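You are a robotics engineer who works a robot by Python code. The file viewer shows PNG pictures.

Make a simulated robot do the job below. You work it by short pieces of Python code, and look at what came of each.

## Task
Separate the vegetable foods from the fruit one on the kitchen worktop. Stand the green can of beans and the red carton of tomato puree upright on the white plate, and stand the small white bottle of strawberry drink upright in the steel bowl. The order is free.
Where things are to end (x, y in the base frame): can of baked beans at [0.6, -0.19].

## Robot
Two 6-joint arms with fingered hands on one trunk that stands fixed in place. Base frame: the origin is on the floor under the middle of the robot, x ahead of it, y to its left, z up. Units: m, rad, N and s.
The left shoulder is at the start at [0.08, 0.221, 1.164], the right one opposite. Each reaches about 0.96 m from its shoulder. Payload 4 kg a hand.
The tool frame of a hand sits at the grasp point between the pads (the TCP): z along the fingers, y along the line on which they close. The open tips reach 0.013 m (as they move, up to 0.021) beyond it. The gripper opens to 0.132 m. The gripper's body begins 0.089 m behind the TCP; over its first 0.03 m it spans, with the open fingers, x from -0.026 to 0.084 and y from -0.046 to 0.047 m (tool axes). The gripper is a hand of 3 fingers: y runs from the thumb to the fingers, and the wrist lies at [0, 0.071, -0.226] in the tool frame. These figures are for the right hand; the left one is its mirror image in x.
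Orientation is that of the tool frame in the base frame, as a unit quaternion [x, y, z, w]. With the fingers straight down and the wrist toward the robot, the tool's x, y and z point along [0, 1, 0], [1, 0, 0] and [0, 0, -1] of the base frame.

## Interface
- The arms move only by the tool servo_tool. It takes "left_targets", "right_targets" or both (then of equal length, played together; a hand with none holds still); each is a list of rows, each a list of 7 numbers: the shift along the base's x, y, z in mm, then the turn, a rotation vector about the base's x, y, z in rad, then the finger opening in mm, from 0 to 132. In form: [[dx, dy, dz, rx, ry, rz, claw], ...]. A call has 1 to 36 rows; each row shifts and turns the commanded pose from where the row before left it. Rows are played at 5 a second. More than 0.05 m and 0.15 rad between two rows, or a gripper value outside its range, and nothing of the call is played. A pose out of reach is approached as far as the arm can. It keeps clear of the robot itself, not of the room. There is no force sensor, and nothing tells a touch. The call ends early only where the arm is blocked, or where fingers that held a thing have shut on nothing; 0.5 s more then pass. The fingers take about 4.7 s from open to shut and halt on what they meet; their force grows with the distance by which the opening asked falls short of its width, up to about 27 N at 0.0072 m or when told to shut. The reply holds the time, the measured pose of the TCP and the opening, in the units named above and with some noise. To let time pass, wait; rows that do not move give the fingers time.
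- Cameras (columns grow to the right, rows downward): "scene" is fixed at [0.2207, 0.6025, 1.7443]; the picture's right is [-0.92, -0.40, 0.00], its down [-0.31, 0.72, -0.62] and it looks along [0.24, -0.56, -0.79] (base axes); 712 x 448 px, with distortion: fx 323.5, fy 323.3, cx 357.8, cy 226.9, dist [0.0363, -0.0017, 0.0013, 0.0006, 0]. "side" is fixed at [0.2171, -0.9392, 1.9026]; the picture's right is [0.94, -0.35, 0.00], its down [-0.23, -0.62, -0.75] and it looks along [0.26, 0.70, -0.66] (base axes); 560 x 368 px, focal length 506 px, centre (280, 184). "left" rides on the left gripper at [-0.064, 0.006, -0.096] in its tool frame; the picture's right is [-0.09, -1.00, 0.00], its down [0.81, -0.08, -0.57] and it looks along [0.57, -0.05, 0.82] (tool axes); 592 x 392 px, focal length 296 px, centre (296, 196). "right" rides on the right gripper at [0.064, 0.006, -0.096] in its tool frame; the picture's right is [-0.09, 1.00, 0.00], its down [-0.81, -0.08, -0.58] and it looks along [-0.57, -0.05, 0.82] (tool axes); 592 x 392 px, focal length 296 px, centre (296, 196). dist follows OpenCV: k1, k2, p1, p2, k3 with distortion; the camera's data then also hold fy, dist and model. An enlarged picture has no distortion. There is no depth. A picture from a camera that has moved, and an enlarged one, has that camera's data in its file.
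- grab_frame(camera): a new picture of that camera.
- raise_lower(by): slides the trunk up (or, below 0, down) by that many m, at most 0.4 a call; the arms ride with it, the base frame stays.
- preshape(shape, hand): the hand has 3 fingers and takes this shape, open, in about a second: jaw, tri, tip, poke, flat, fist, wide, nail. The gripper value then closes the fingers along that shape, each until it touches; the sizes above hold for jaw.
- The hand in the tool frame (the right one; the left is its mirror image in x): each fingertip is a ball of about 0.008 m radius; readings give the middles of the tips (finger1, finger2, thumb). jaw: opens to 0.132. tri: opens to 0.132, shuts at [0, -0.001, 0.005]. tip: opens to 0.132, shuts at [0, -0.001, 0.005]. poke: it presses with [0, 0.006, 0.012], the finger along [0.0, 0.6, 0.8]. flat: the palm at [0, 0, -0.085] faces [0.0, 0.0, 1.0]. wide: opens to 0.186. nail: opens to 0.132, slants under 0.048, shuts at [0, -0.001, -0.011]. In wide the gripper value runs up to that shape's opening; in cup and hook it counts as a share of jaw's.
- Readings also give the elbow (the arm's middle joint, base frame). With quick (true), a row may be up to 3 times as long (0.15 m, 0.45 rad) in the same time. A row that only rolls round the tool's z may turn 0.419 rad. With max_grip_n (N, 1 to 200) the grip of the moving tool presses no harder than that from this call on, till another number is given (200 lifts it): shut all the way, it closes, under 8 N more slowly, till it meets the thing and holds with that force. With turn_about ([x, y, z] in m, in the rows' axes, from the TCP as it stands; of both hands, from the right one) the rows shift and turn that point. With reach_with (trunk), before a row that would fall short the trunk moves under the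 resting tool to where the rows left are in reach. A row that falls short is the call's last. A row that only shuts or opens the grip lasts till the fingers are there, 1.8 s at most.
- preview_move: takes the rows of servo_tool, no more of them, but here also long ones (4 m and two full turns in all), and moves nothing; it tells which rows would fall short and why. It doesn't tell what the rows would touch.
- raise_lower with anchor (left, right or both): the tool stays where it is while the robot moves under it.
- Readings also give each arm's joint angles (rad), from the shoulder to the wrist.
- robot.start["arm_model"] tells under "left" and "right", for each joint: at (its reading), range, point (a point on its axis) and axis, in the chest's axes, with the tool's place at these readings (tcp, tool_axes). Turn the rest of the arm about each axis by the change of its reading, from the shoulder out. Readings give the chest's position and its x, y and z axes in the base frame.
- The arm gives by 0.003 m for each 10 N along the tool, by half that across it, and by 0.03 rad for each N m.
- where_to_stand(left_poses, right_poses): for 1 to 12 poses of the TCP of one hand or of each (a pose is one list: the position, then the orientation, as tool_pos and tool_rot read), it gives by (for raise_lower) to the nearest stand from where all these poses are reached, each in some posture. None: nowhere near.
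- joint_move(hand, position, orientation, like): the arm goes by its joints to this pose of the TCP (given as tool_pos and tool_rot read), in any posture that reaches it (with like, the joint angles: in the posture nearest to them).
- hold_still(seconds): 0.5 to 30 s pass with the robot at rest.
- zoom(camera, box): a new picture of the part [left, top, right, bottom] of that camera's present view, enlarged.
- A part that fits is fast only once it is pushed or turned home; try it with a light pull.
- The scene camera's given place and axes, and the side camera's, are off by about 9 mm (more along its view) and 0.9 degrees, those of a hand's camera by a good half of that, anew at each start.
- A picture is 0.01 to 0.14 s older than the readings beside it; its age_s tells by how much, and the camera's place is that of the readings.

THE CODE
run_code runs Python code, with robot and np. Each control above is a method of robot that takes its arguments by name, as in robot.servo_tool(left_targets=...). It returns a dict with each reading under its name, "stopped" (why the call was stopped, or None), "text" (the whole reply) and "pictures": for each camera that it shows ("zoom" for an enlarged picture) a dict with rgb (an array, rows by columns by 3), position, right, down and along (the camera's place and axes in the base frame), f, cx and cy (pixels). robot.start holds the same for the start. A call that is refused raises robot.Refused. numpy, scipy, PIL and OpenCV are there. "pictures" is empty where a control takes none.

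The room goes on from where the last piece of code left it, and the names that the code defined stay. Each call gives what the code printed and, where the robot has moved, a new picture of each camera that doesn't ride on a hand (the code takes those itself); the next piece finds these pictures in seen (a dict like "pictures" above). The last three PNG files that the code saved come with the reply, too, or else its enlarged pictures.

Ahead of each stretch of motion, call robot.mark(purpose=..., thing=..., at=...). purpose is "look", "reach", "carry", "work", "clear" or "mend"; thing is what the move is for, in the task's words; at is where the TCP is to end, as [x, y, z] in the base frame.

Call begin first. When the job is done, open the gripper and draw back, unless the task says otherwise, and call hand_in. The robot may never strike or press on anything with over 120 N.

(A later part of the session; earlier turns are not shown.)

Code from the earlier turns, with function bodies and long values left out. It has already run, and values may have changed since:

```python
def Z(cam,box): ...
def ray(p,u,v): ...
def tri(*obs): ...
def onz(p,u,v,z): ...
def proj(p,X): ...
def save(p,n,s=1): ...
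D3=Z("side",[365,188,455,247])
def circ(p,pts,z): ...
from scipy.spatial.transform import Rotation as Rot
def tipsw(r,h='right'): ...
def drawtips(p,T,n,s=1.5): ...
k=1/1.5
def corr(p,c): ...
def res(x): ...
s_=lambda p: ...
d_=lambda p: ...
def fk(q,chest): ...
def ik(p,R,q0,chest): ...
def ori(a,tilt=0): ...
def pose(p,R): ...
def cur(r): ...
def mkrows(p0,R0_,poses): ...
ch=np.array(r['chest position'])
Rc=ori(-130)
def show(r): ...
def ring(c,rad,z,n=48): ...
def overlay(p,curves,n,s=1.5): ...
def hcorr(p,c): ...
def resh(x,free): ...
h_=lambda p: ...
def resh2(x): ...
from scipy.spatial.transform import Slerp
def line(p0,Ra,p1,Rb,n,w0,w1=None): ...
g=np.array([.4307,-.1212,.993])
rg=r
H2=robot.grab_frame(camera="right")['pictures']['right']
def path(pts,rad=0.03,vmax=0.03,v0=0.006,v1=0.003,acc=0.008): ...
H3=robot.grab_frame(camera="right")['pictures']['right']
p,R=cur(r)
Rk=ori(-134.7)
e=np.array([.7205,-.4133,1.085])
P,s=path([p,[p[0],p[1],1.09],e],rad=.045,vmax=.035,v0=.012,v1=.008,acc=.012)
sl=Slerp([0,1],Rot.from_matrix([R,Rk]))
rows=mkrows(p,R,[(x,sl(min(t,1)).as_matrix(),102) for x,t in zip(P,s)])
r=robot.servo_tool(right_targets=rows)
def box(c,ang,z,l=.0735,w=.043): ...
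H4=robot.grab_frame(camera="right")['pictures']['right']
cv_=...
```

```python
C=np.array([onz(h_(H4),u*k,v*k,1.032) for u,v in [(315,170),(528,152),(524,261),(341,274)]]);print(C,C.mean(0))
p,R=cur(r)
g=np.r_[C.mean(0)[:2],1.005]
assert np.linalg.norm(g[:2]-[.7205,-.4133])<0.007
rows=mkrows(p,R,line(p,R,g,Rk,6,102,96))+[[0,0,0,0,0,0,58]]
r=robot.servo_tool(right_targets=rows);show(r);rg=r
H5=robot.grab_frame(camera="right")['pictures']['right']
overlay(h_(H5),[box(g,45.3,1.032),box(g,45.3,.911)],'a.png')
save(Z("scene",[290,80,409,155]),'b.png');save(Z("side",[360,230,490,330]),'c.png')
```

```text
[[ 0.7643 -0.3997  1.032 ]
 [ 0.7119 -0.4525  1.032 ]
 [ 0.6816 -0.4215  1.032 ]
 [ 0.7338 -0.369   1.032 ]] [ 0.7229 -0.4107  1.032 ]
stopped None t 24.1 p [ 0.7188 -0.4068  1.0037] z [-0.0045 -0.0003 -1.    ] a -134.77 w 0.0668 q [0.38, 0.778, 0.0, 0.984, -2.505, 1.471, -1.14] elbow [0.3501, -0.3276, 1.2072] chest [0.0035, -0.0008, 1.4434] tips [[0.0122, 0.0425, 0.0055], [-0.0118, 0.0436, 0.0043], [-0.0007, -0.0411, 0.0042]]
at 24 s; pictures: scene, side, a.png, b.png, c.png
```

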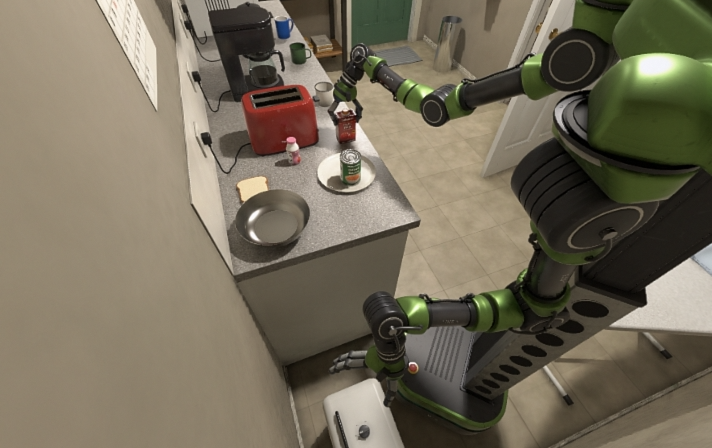

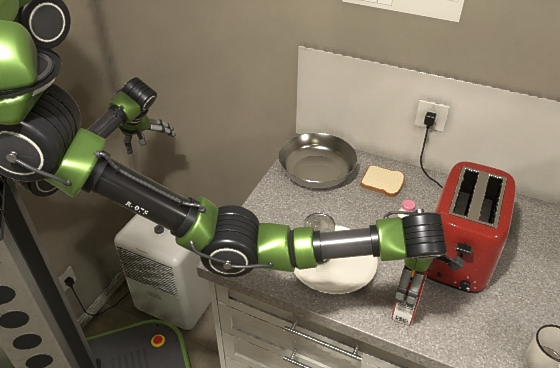

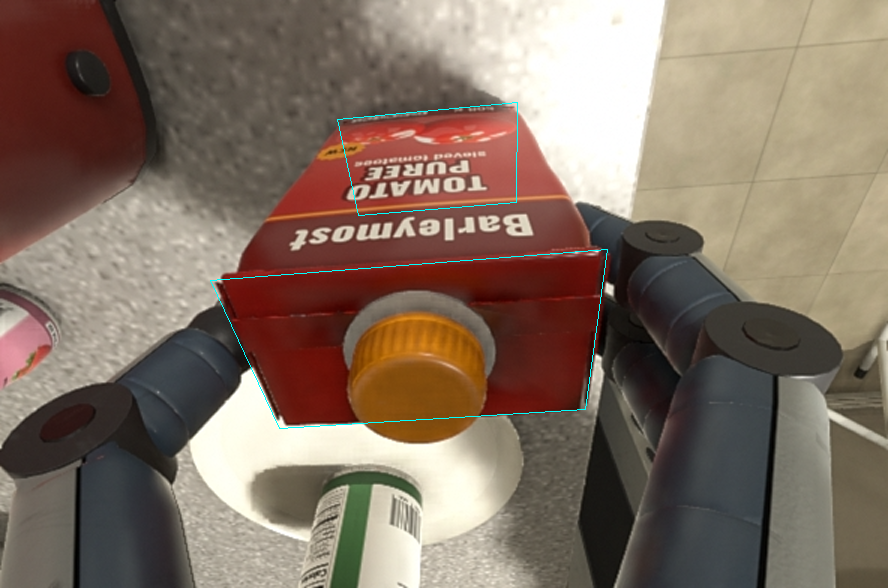

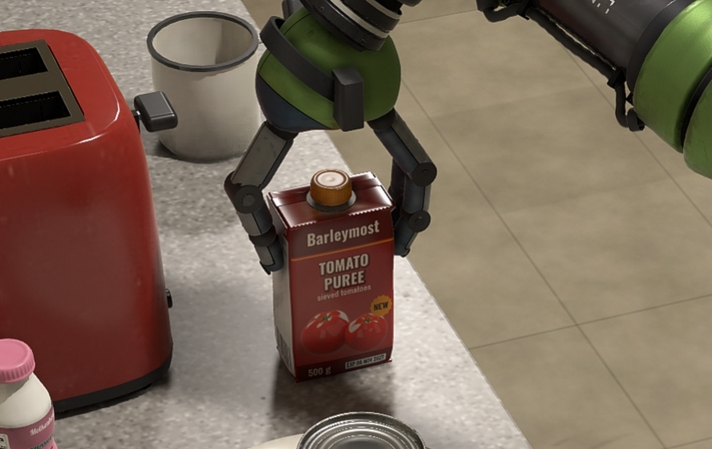

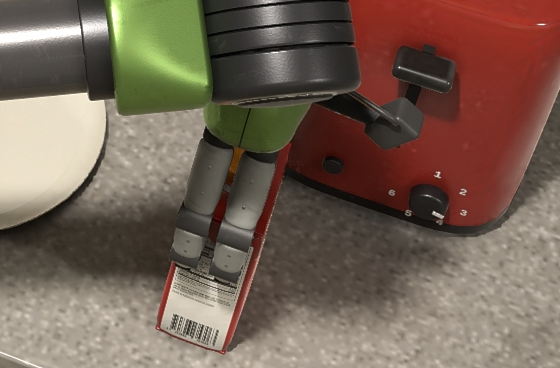

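```python
p,R=cur(rg)
e=p+[-.0629,.1537,.0045]
P,s=path([p,p+[0,0,.048],e+[0,0,.043],e],rad=.033,vmax=.022,v0=.005,acc=.006)
rows=mkrows(p,R,[(x,R,55) for x in P]);print(len(rows),robot.preview_move(right_targets=rows)['text'])
robot.mark(purpose="carry",thing="red carton of tomato puree",at=[float(x) for x in e])
r=robot.servo_tool(right_targets=rows);show(r)
H6=robot.grab_frame(camera="right")['pictures']['right']
cv_=[box((.66,-.257),45.3,1.0375),box((.66,-.257),45.3,.9165),ring((.6,-.19),.038,1.0245),ring((.628,-.223),.109,.924)]
overlay(h_(H6),cv_,'a.png')
overlay(s_(Z("scene",[280,120,399,195])),cv_,'b.png')
overlay(d_(Z("side",[280,195,430,300])),cv_,'c.png')
```

```text
15 every row is in reach
right fingertips at the last pose, as now bent (base frame): [[0.637, -0.293, 1.005], [0.62, -0.276, 1.005], [0.688, -0.225, 1.006]]
stopped None t 27.5 p [ 0.6576 -0.2528  1.0119] z [ 0. -0. -1.] a -134.67 w 0.0668 q [0.155, 0.476, 0.0, 1.527, -2.592, 1.552, -0.827] elbow [0.2819, -0.2517, 1.1302] chest [0.0033, 0.0007, 1.4448] tips [[0.0122, 0.0425, 0.0055], [-0.0118, 0.0436, 0.0043], [-0.0007, -0.0411, 0.0042]]
at 28 s; pictures: scene, side, a.png, b.png, c.png
```

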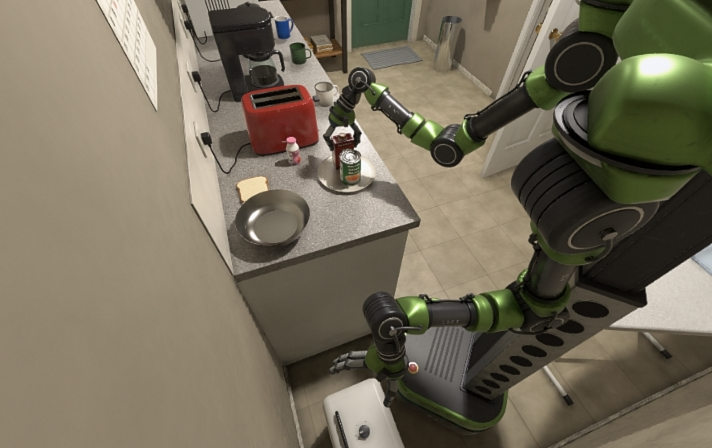

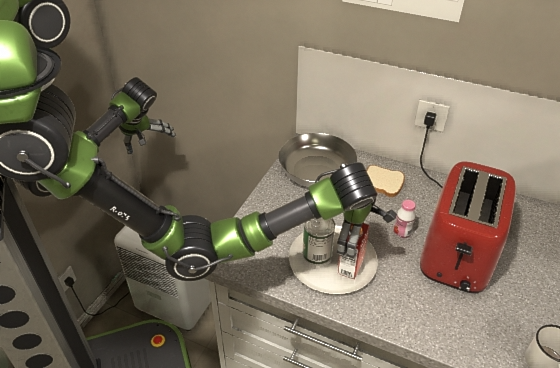

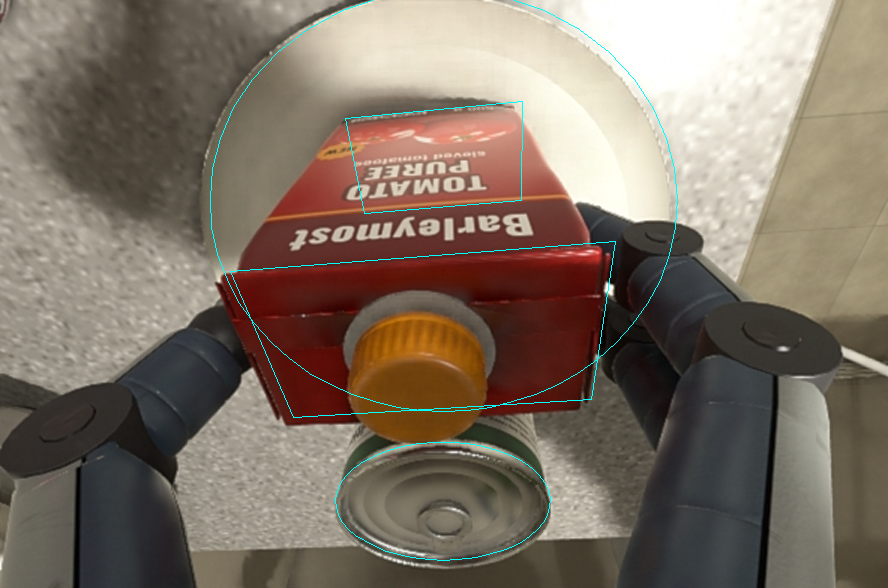

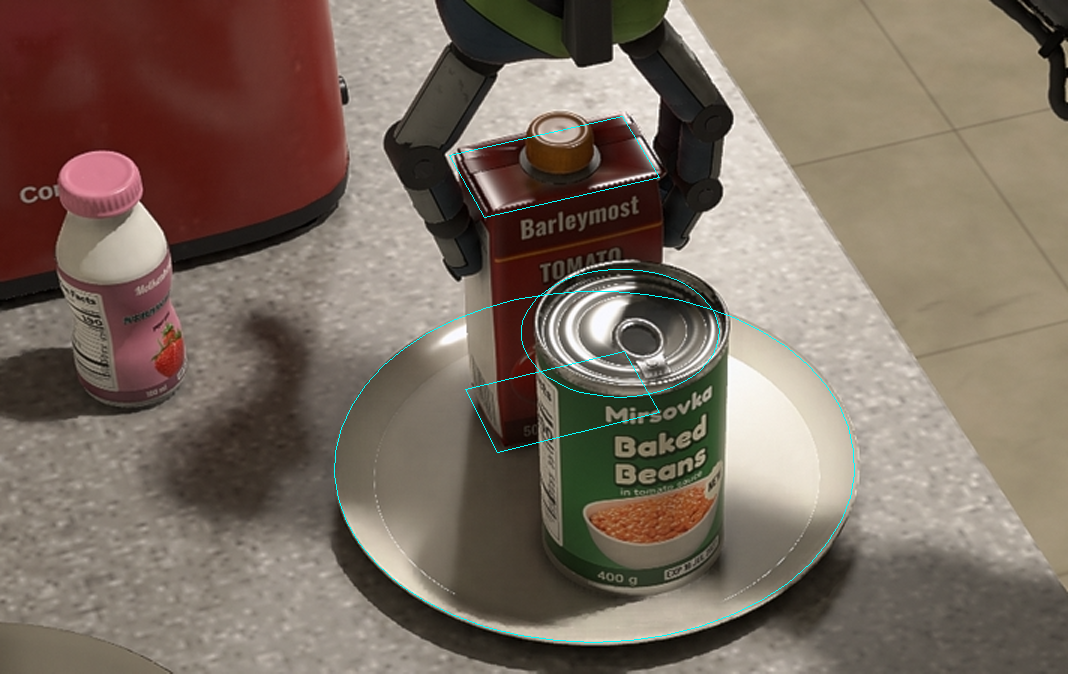

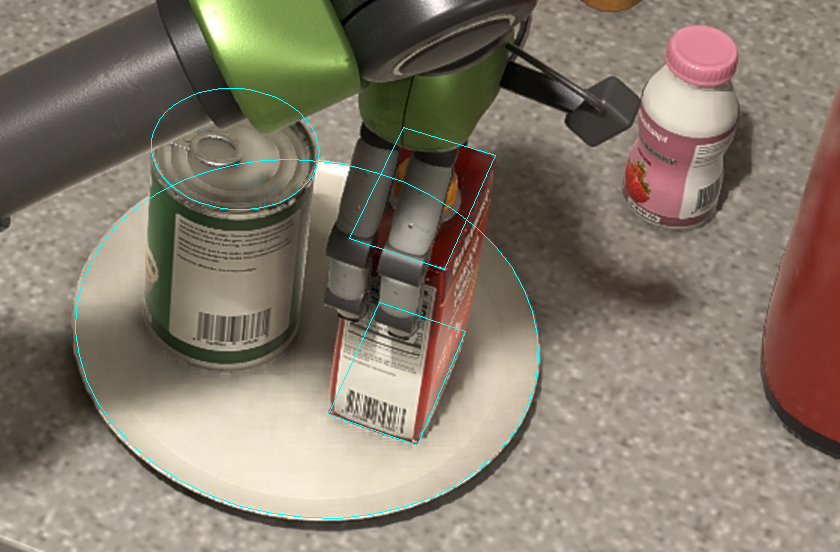

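```python
print(fk(rg['right_joint angles'],ch)[0],fk(r['right_joint angles'],ch)[0])
robot.mark(purpose="clear",thing="red carton of tomato puree",at=[.657,-.253,1.009])
r=robot.servo_tool(right_targets=[[0,0,-2,0,0,0,55],[0,0,0,0,0,0,94]]);show(r)
p,R=cur(r)
Rb=ori(-120,30);e=np.array([.815,-.184,1.05])
P,s=path([p,[p[0],p[1],1.105],[.775,-.195,1.095],e],rad=.035,vmax=.028,v0=.012,v1=.008,acc=.012)
sl=Slerp([0,1],Rot.from_matrix([R,Rb]))
tt=np.clip((s-0.25)/0.72,0,1)
rows=mkrows(p,R,[(x,sl(t).as_matrix(),94-16*t) for x,t in zip(P,tt)]);pv=robot.preview_move(right_targets=rows)['text'];print(len(rows),pv)
assert 'every row' in pv
robot.mark(purpose="reach",thing="small white bottle of strawberry drink",at=[.84,-.199,.965])
r=robot.servo_tool(right_targets=rows);show(r)
H7=robot.grab_frame(camera="right")['pictures']['right']
b=(.8396,-.2)
cv_=[ring(b,.016,1.016),ring(b,.023,.975),ring(b,.023,.915)]
overlay(h_(H7),cv_,'a.png')
overlay(s_(Z("scene",[250,100,369,175])),cv_,'b.png')
overlay(d_(D3),cv_+[ring(b,.021,.955)],'c.png')
```

```text
[ 0.7188 -0.4052  1.007 ] [ 0.6561 -0.252   1.0126]
stopped None t 29.0 p [ 0.6566 -0.254   1.0078] z [ 0. -0. -1.] a -134.67 w 0.0939 q [0.157, 0.475, 0.0, 1.524, -2.592, 1.545, -0.831] elbow [0.2838, -0.2534, 1.1301] chest [0.0031, 0.0007, 1.4448] tips [[0.0117, 0.0551, 0.0051], [-0.0114, 0.0551, 0.005], [0.0002, -0.0558, 0.0041]]
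12 every row is in reach
right fingertips at the last pose, as now bent (base frame): [[0.801, -0.238, 1.051], [0.783, -0.228, 1.039], [0.847, -0.136, 1.047]]
stopped None t 32.4 p [ 0.8181 -0.1841  1.0496] z [ 0.4271 -0.2511 -0.8686] a -120.16 w 0.0783 q [-0.054, 0.682, 0.0, 1.203, -2.77, 1.124, -1.21] elbow [0.3451, -0.2053, 1.1778] chest [0.0036, 0.0011, 1.4448] tips [[0.0124, 0.0466, 0.0053], [-0.0117, 0.0478, 0.0055], [0.0006, -0.0474, 0.0038]]
at 32 s; pictures: scene, side, a.png, b.png, c.png
```

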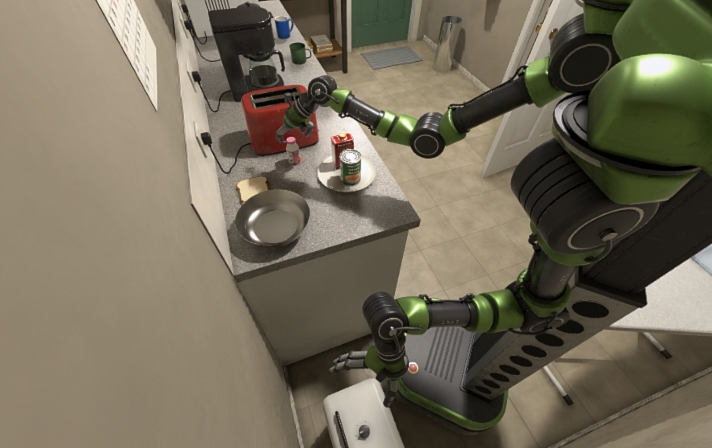

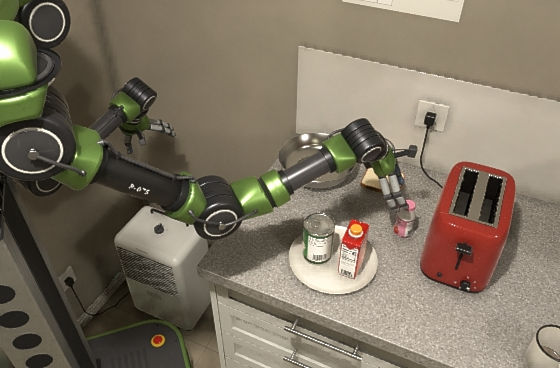

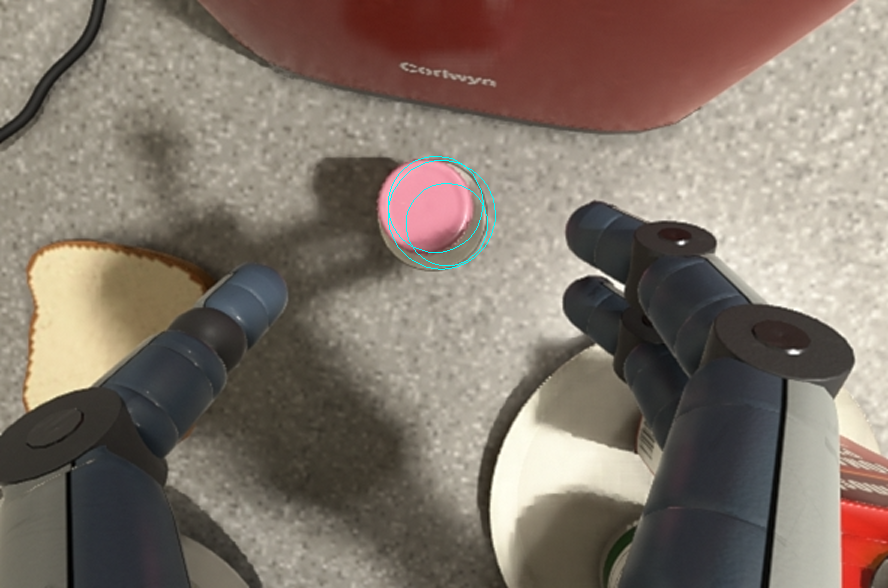

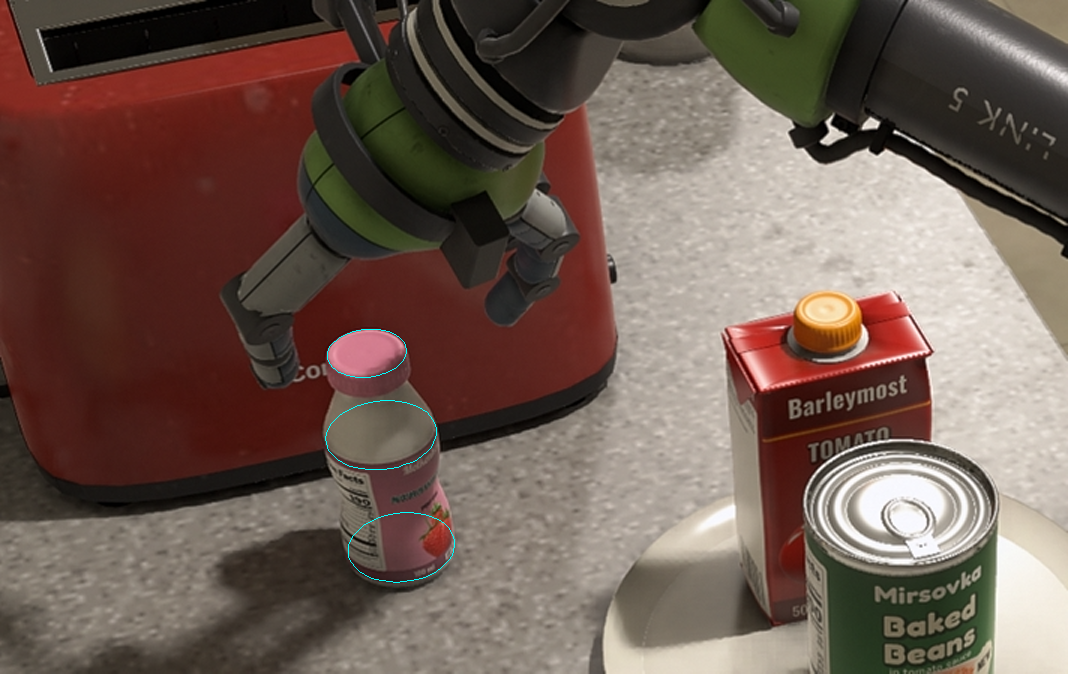

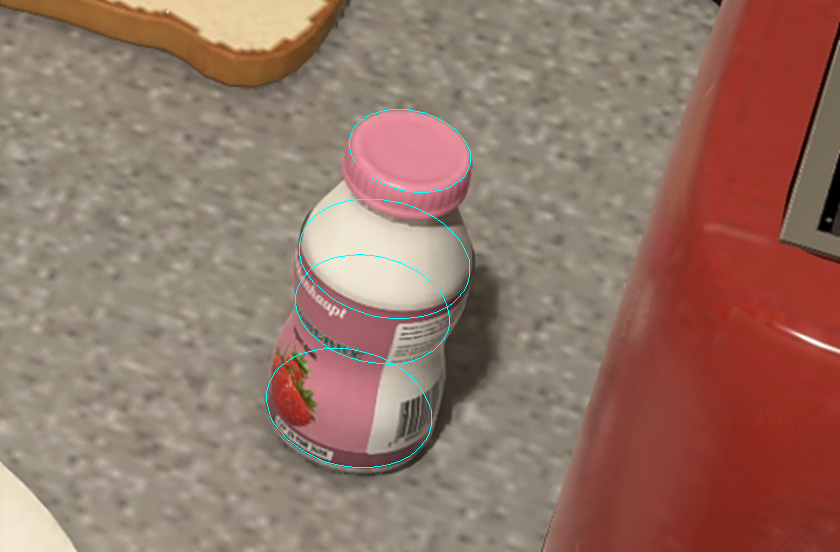

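```python
Hs=[robot.grab_frame(camera="right")['pictures']['right'] for _ in range(5)]
cp=np.mean([h['position'] for h in Hs]+[H7['position']],0);print([h['position'] for h in Hs])
Hm=dict(H7);Hm['position']=cp
bc=onz(h_(Hm),425*k,207*k,1.014);print('bottle',bc)
p,R=cur(r)
print('tcp by camera',cp-R@np.array([.064,.006,-.096]),p)
print('toaster base u',[(lambda x:round((x[0]-x[1])/2**.5,3))(onz(h_(Hm),u*k,v*k,.915)) for u,v in [(300,79),(450,110),(600,132)]])
pm=(p+cp-R@np.array([.064,.006,-.096]))/2
bb=(2*bc[:2]+np.array(b))/3
g=np.r_[bb,.961]-0.005*Rb[:,2];print(g)
rows=mkrows(pm,R,line(pm,R,g,Rb,7,76,68))+[[0,0,0,0,0,0,30]]
pv=robot.preview_move(right_targets=rows)['text'];print(pv)
assert 'every row' in pv and np.linalg.norm(bb-b)<.007
r=robot.servo_tool(right_targets=rows,max_grip_n=12);show(r);rg=r
H8=robot.grab_frame(camera="right")['pictures']['right']
overlay(h_(H8),cv_,'a.png')
overlay(s_(Z("scene",[250,100,369,175])),cv_,'b.png')
overlay(d_(Z("side",[350,165,465,247])),cv_,'c.png')
```

```text
[array([ 0.8219, -0.1927,  1.1634]), array([ 0.8219, -0.1927,  1.1634]), array([ 0.8219, -0.1927,  1.1634]), array([ 0.8219, -0.1927,  1.1634]), array([ 0.8219, -0.1927,  1.1634])]
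bottle [ 0.8411 -0.1967  1.014 ]
tcp by camera [ 0.8178 -0.1838  1.0483] [ 0.8181 -0.1841  1.0496]
toaster base u [np.float64(0.799), np.float64(0.797), np.float64(0.799)]
[ 0.8384 -0.1965  0.9653]
every row is in reach
right fingertips at the last pose, as now bent (base frame): [[0.825, -0.244, 0.968], [0.807, -0.234, 0.955], [0.863, -0.156, 0.963]]
stopped None t 35.6 p [ 0.8366 -0.1973  0.9656] z [ 0.4334 -0.2471 -0.8666] a -120.16 w 0.0376 q [-0.028, 0.726, 0.0, 0.88, -2.672, 0.871, -1.375] elbow [0.355, -0.2143, 1.1883] chest [0.0038, 0.001, 1.4448] tips [[0.0126, 0.0275, 0.0049], [-0.0122, 0.026, 0.0046], [-0.0002, -0.0262, 0.0035]]
at 36 s; pictures: scene, side, a.png, b.png, c.png
```

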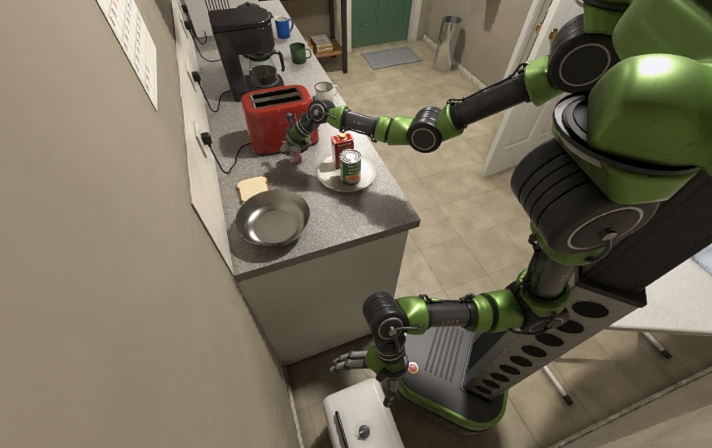

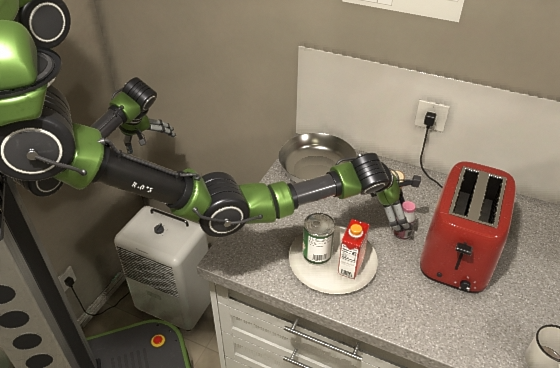

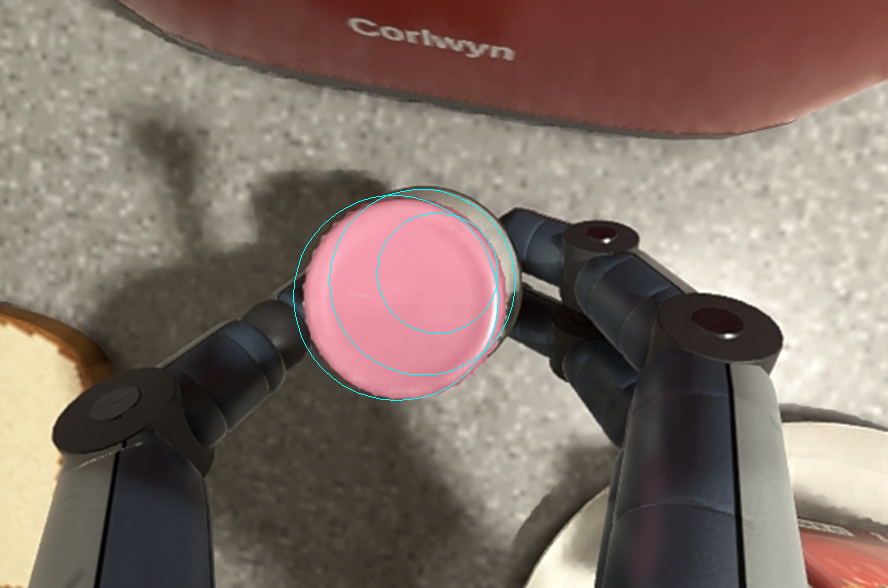

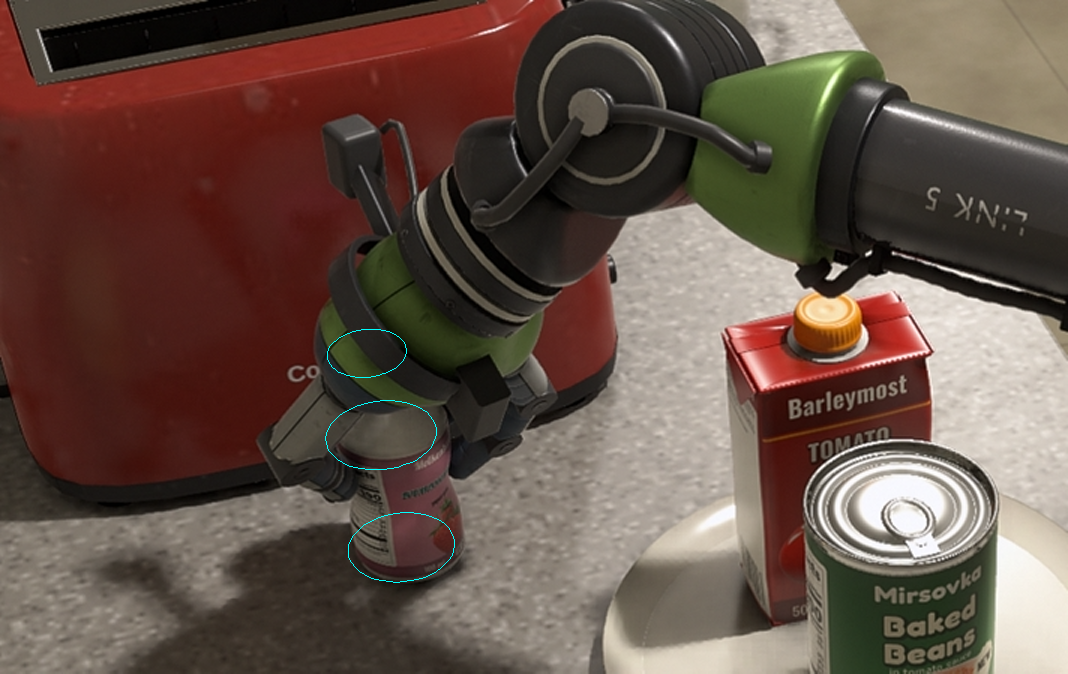

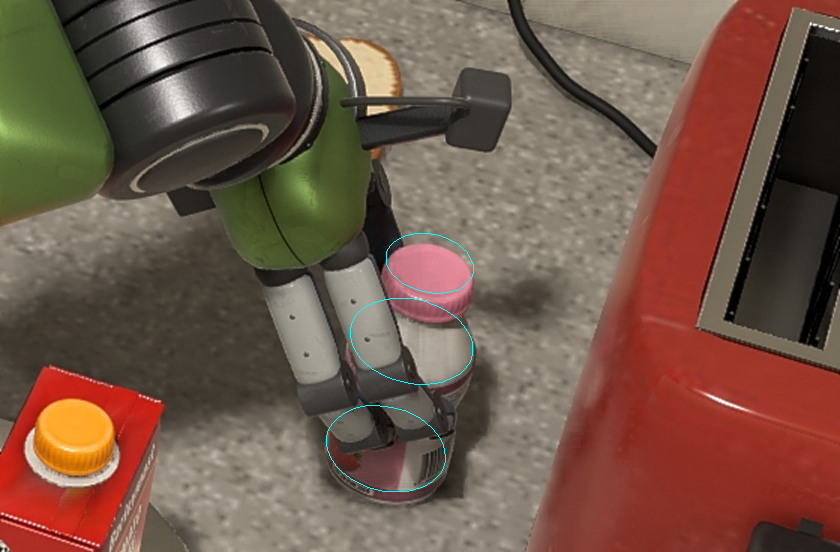

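```python
p,R=cur(rg)
e=np.array([.725,.108,p[2]+.005])
P,s=path([p,p+[-.008,.008,.108],e+[0,0,.103],e],rad=.05,vmax=.034,v0=.008,acc=.009)
tt=np.clip((s-0.05)/0.72,0,1)
poses=[(x,Rot.from_rotvec([0,0,np.radians(28)*t]).as_matrix()@R,30) for x,t in zip(P,tt)]
q=np.array(rg['right_joint angles'])
for x,Rx,_ in poses:
    q,er=ik(x,Rx,q,ch);print(x,q[4],round(er,4),fk(q,ch)[2][3][2],fk(q,ch)[2][5][2])
rows=mkrows(p,R,poses);pv=robot.preview_move(right_targets=rows)['text'];print(len(rows),pv)
assert 'every row' in pv
robot.mark(purpose="carry",thing="small white bottle of strawberry drink",at=[float(x) for x in e])
r=robot.servo_tool(right_targets=rows);show(r)
H9=robot.grab_frame(camera="right")['pictures']['right']
b2=(.727,.107)
cv_=[ring(b2,.016,1.021),ring(b2,.023,.92),ring(b2,.115,.97),ring(b2,.069,.916)]
overlay(h_(H9),cv_,'a.png')
S9=Z("scene",[210,160,340,255]);D12=Z("side",[260,110,380,196])
overlay(s_(S9),cv_,'b.png');overlay(d_(D12),cv_,'c.png')
print(fk(rg['right_joint angles'],ch)[0],fk(r['right_joint angles'],ch)[0])
```

```text
[ 0.836  -0.1967  0.9734] -2.6758803359584156 0.0 1.1909654375438294 1.1685815206065828
[ 0.8348 -0.1955  0.9899] -2.6960517833008666 0.0 1.1888943483058645 1.1850761249891482
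[ 0.8329 -0.1936  1.0151] -2.689378911881046 0.0 1.1878453768219344 1.210302750407647
[ 0.8293 -0.1877  1.0473] -2.6795768305005243 0.0 1.1884107947615268 1.2425312608460393
[ 0.8206 -0.1658  1.0694] -2.6806672646204603 0.0 1.1858953290877856 1.264609323409107
[ 0.8097 -0.135   1.0736] -2.683029263422662 0.0 1.1802388071893763 1.2688199483577072
[ 0.7988 -0.1037  1.0736] -2.6841137773753 0.0 1.1751785151807312 1.2688199912829043
[ 0.7878 -0.0723  1.0736] -2.6851254117130536 0.0 1.1714033157389876 1.2688200260663343
[ 0.7769 -0.041   1.0736] -2.686027907313081 0.0 1.168823438389264 1.2688200524205224
[ 0.766  -0.0097  1.0736] -2.6867360084904064 0.0 1.1673819282786961 1.2688200696137912
[0.7551 0.0216 1.0736] -2.6871259765076516 0.0 1.1670491289059541 1.2688200765200335
[0.7442 0.053  1.0736] -2.687043240888103 0.0 1.1678200377842214 1.2688200716453022
[0.7334 0.0838 1.0695] -2.688427080705553 0.0 1.1687410964883769 1.2647338356573188
[0.7261 0.1048 1.0463] -2.7037572185527954 0.0 1.1659121552683347 1.2415509984822772
[0.725  0.108  1.0192] -2.693937540359887 0.0 1.1622765960486443 1.2144030083708497
[0.725  0.108  0.9978] -2.6806732274161673 0.0 1.16016548297757 1.19303791617855
[0.725  0.108  0.9826] -2.669549612970629 0.0 1.159233500208886 1.1778189256786398
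[0.725  0.108  0.9735] -2.662137017705712 0.0 1.1589202568405004 1.1687460565838288
[0.725  0.108  0.9706] -2.6596076004355247 0.0 1.15885978119672 1.1658193408023818
19 every row is in reach
right fingertips at the last pose, as now bent (base frame): [[0.738, 0.081, 0.973], [0.717, 0.083, 0.961], [0.728, 0.133, 0.969]]
stopped None t 40.2 p [0.7276 0.111  0.9721] z [ 0.5072 -0.0128 -0.8617] a -91.94 w 0.0371 q [-0.463, 0.613, 0.0, 1.096, -2.663, 0.983, -1.386] elbow [0.2999, -0.1123, 1.1607] chest [0.0021, 0.0018, 1.4443] tips [[0.0126, 0.0275, 0.0049], [-0.0122, 0.026, 0.0046], [-0.0002, -0.0262, 0.0035]]
[ 0.8354 -0.1981  0.9698] [0.7269 0.1115 0.9764]
at 40 s; pictures: scene, side, a.png, b.png, c.png
```

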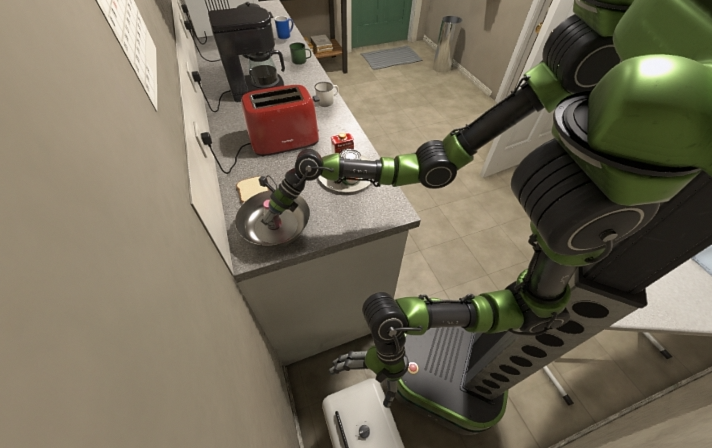

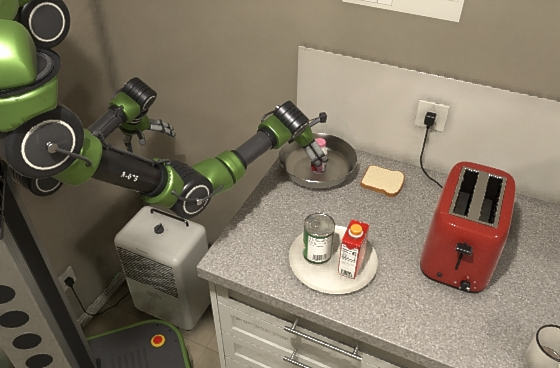

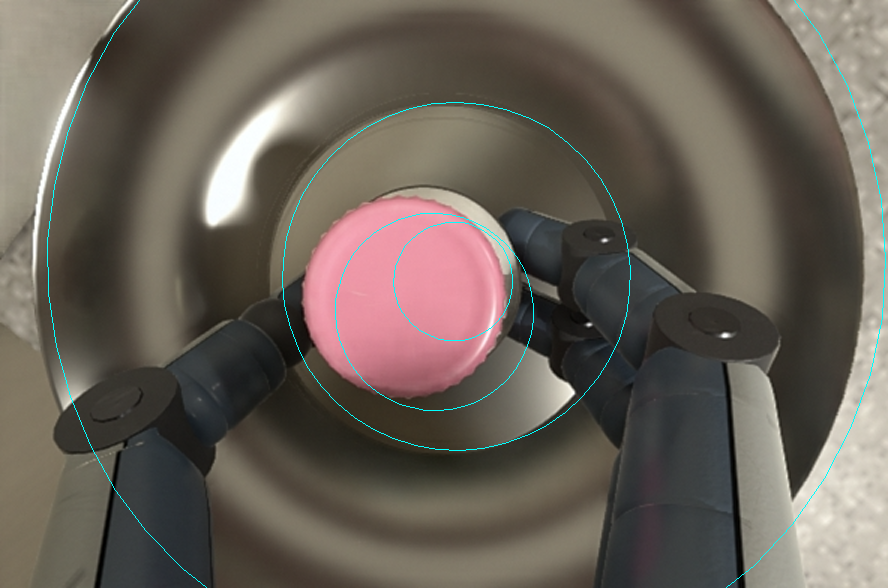

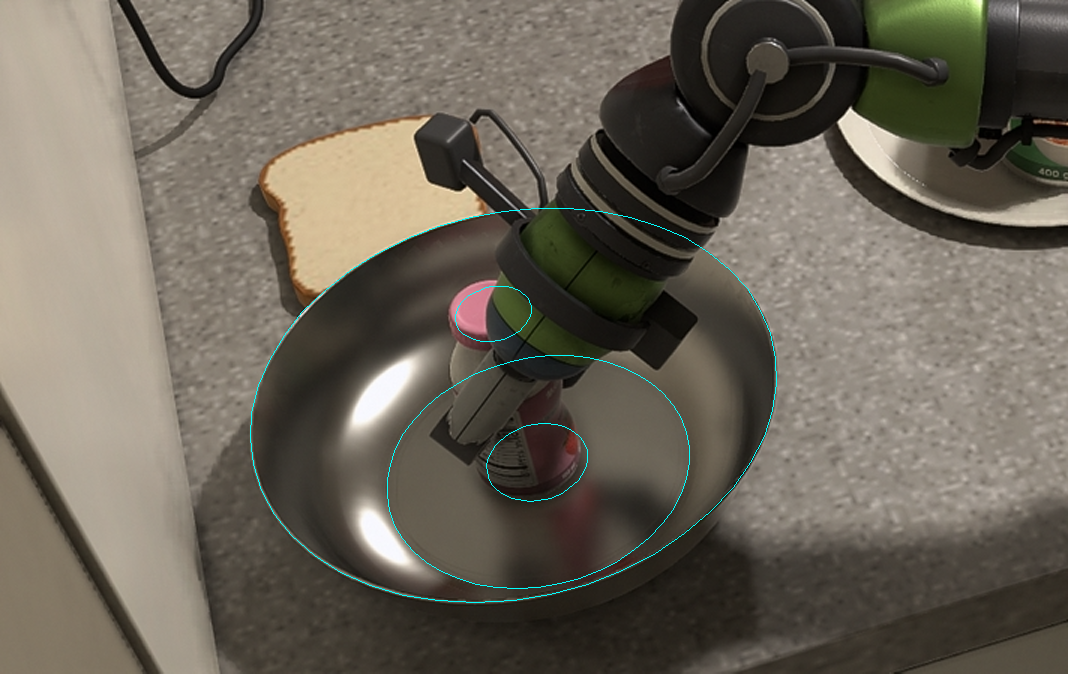

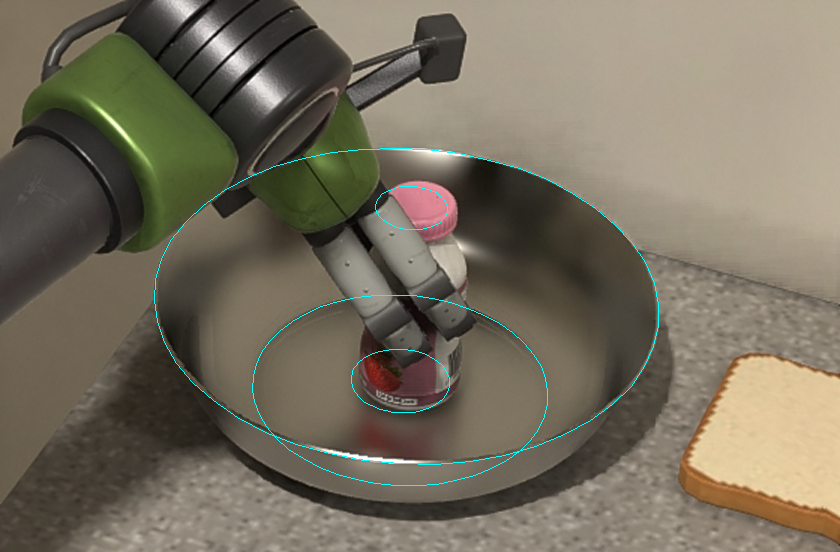

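```python
p,R=cur(r);p1=p+[0,0,-.003]
e=np.array([.635,.095,1.135])
P,s=path([p1,p1+[-.035,0,.075],e],rad=.04,vmax=.035,v0=.012,v1=.008,acc=.012)
rows=[[0,0,-3,0,0,0,30],[0,0,0,0,0,0,76]]+mkrows(p1,R,[(x,R,76+24*t) for x,t in zip(P,s)])
pv=robot.preview_move(right_targets=rows)['text'];print(len(rows),pv)
assert 'every row' in pv
robot.mark(purpose="clear",thing="small white bottle of strawberry drink",at=[float(x) for x in e])
r=robot.servo_tool(right_targets=rows);show(r)
SF=Z("scene",[220,90,420,250]);DF=Z("side",[260,110,480,310]);DC=Z("side",[280,205,390,300])
save(SF,'a.png',1.5);save(DF,'b.png',1.5)
overlay(d_(DC),[ring((.6,-.19),.038,1.0245),ring((.6,-.19),.038,.9165),ring((.628,-.223),.109,.924)],'c.png')
```

```text
11 every row is in reach
right fingertips at the last pose, as now bent (base frame): [[0.645, 0.065, 1.136], [0.625, 0.067, 1.124], [0.636, 0.118, 1.132]]
stopped None t 43.9 p [0.634  0.0926 1.1331] z [ 0.5021 -0.0146 -0.8647] a -91.97 w 0.0981 q [-0.511, 0.508, 0.0, 1.775, -2.78, 1.496, -1.098] elbow [0.2703, -0.1142, 1.1349] chest [0.0017, 0.0016, 1.4443] tips [[0.012, 0.0578, 0.0054], [-0.0122, 0.0566, 0.0049], [-0.0002, -0.059, 0.0043]]
at 44 s; pictures: scene, side, a.png, b.png, c.png
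```

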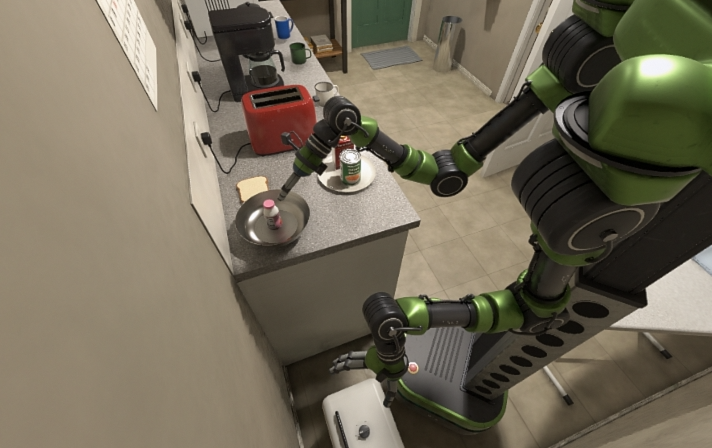

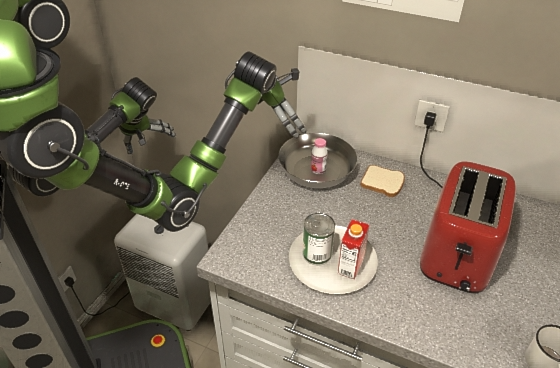

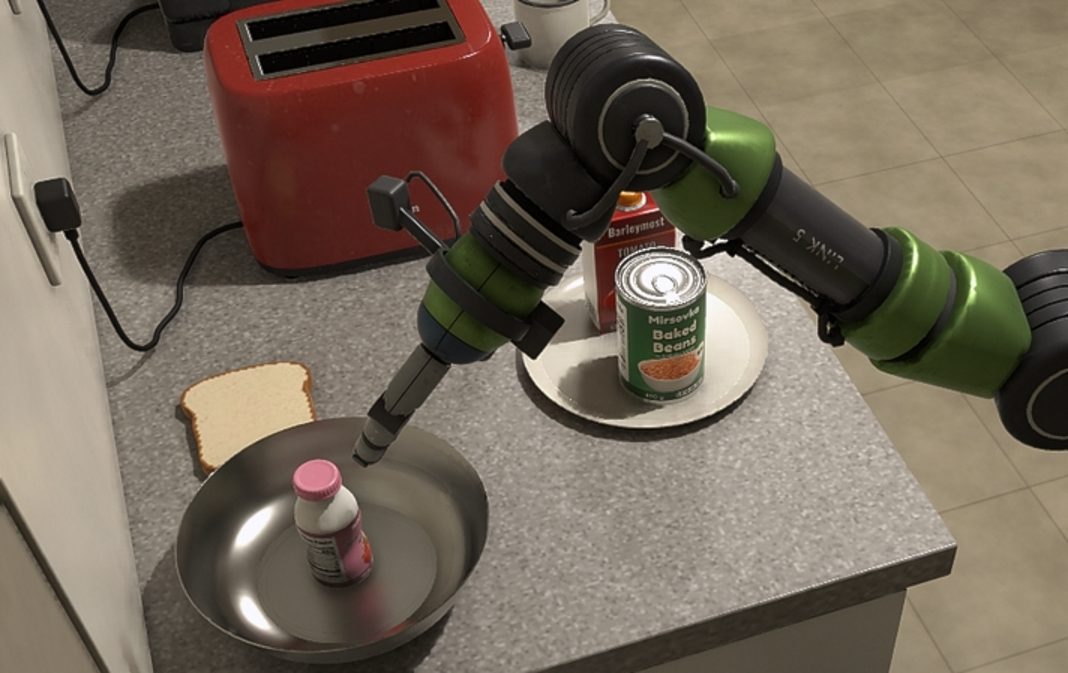

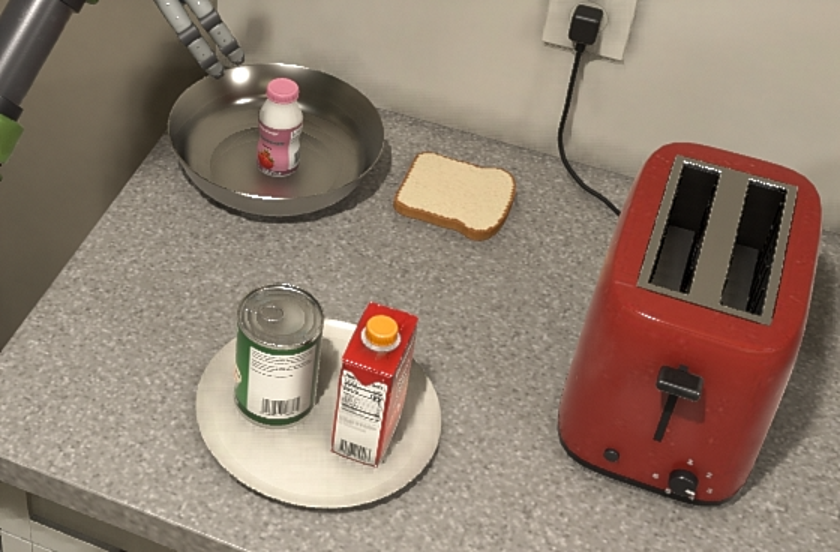

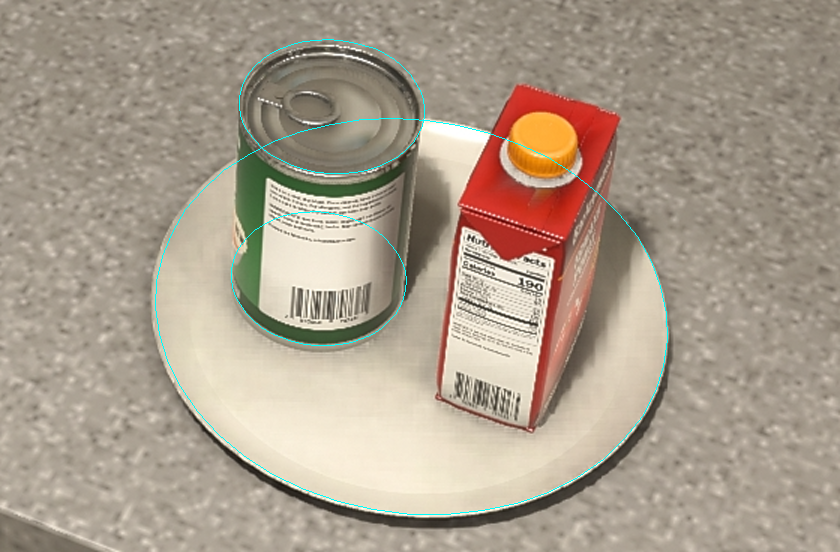

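Request:
hand_in()

```text
Handed in.
```

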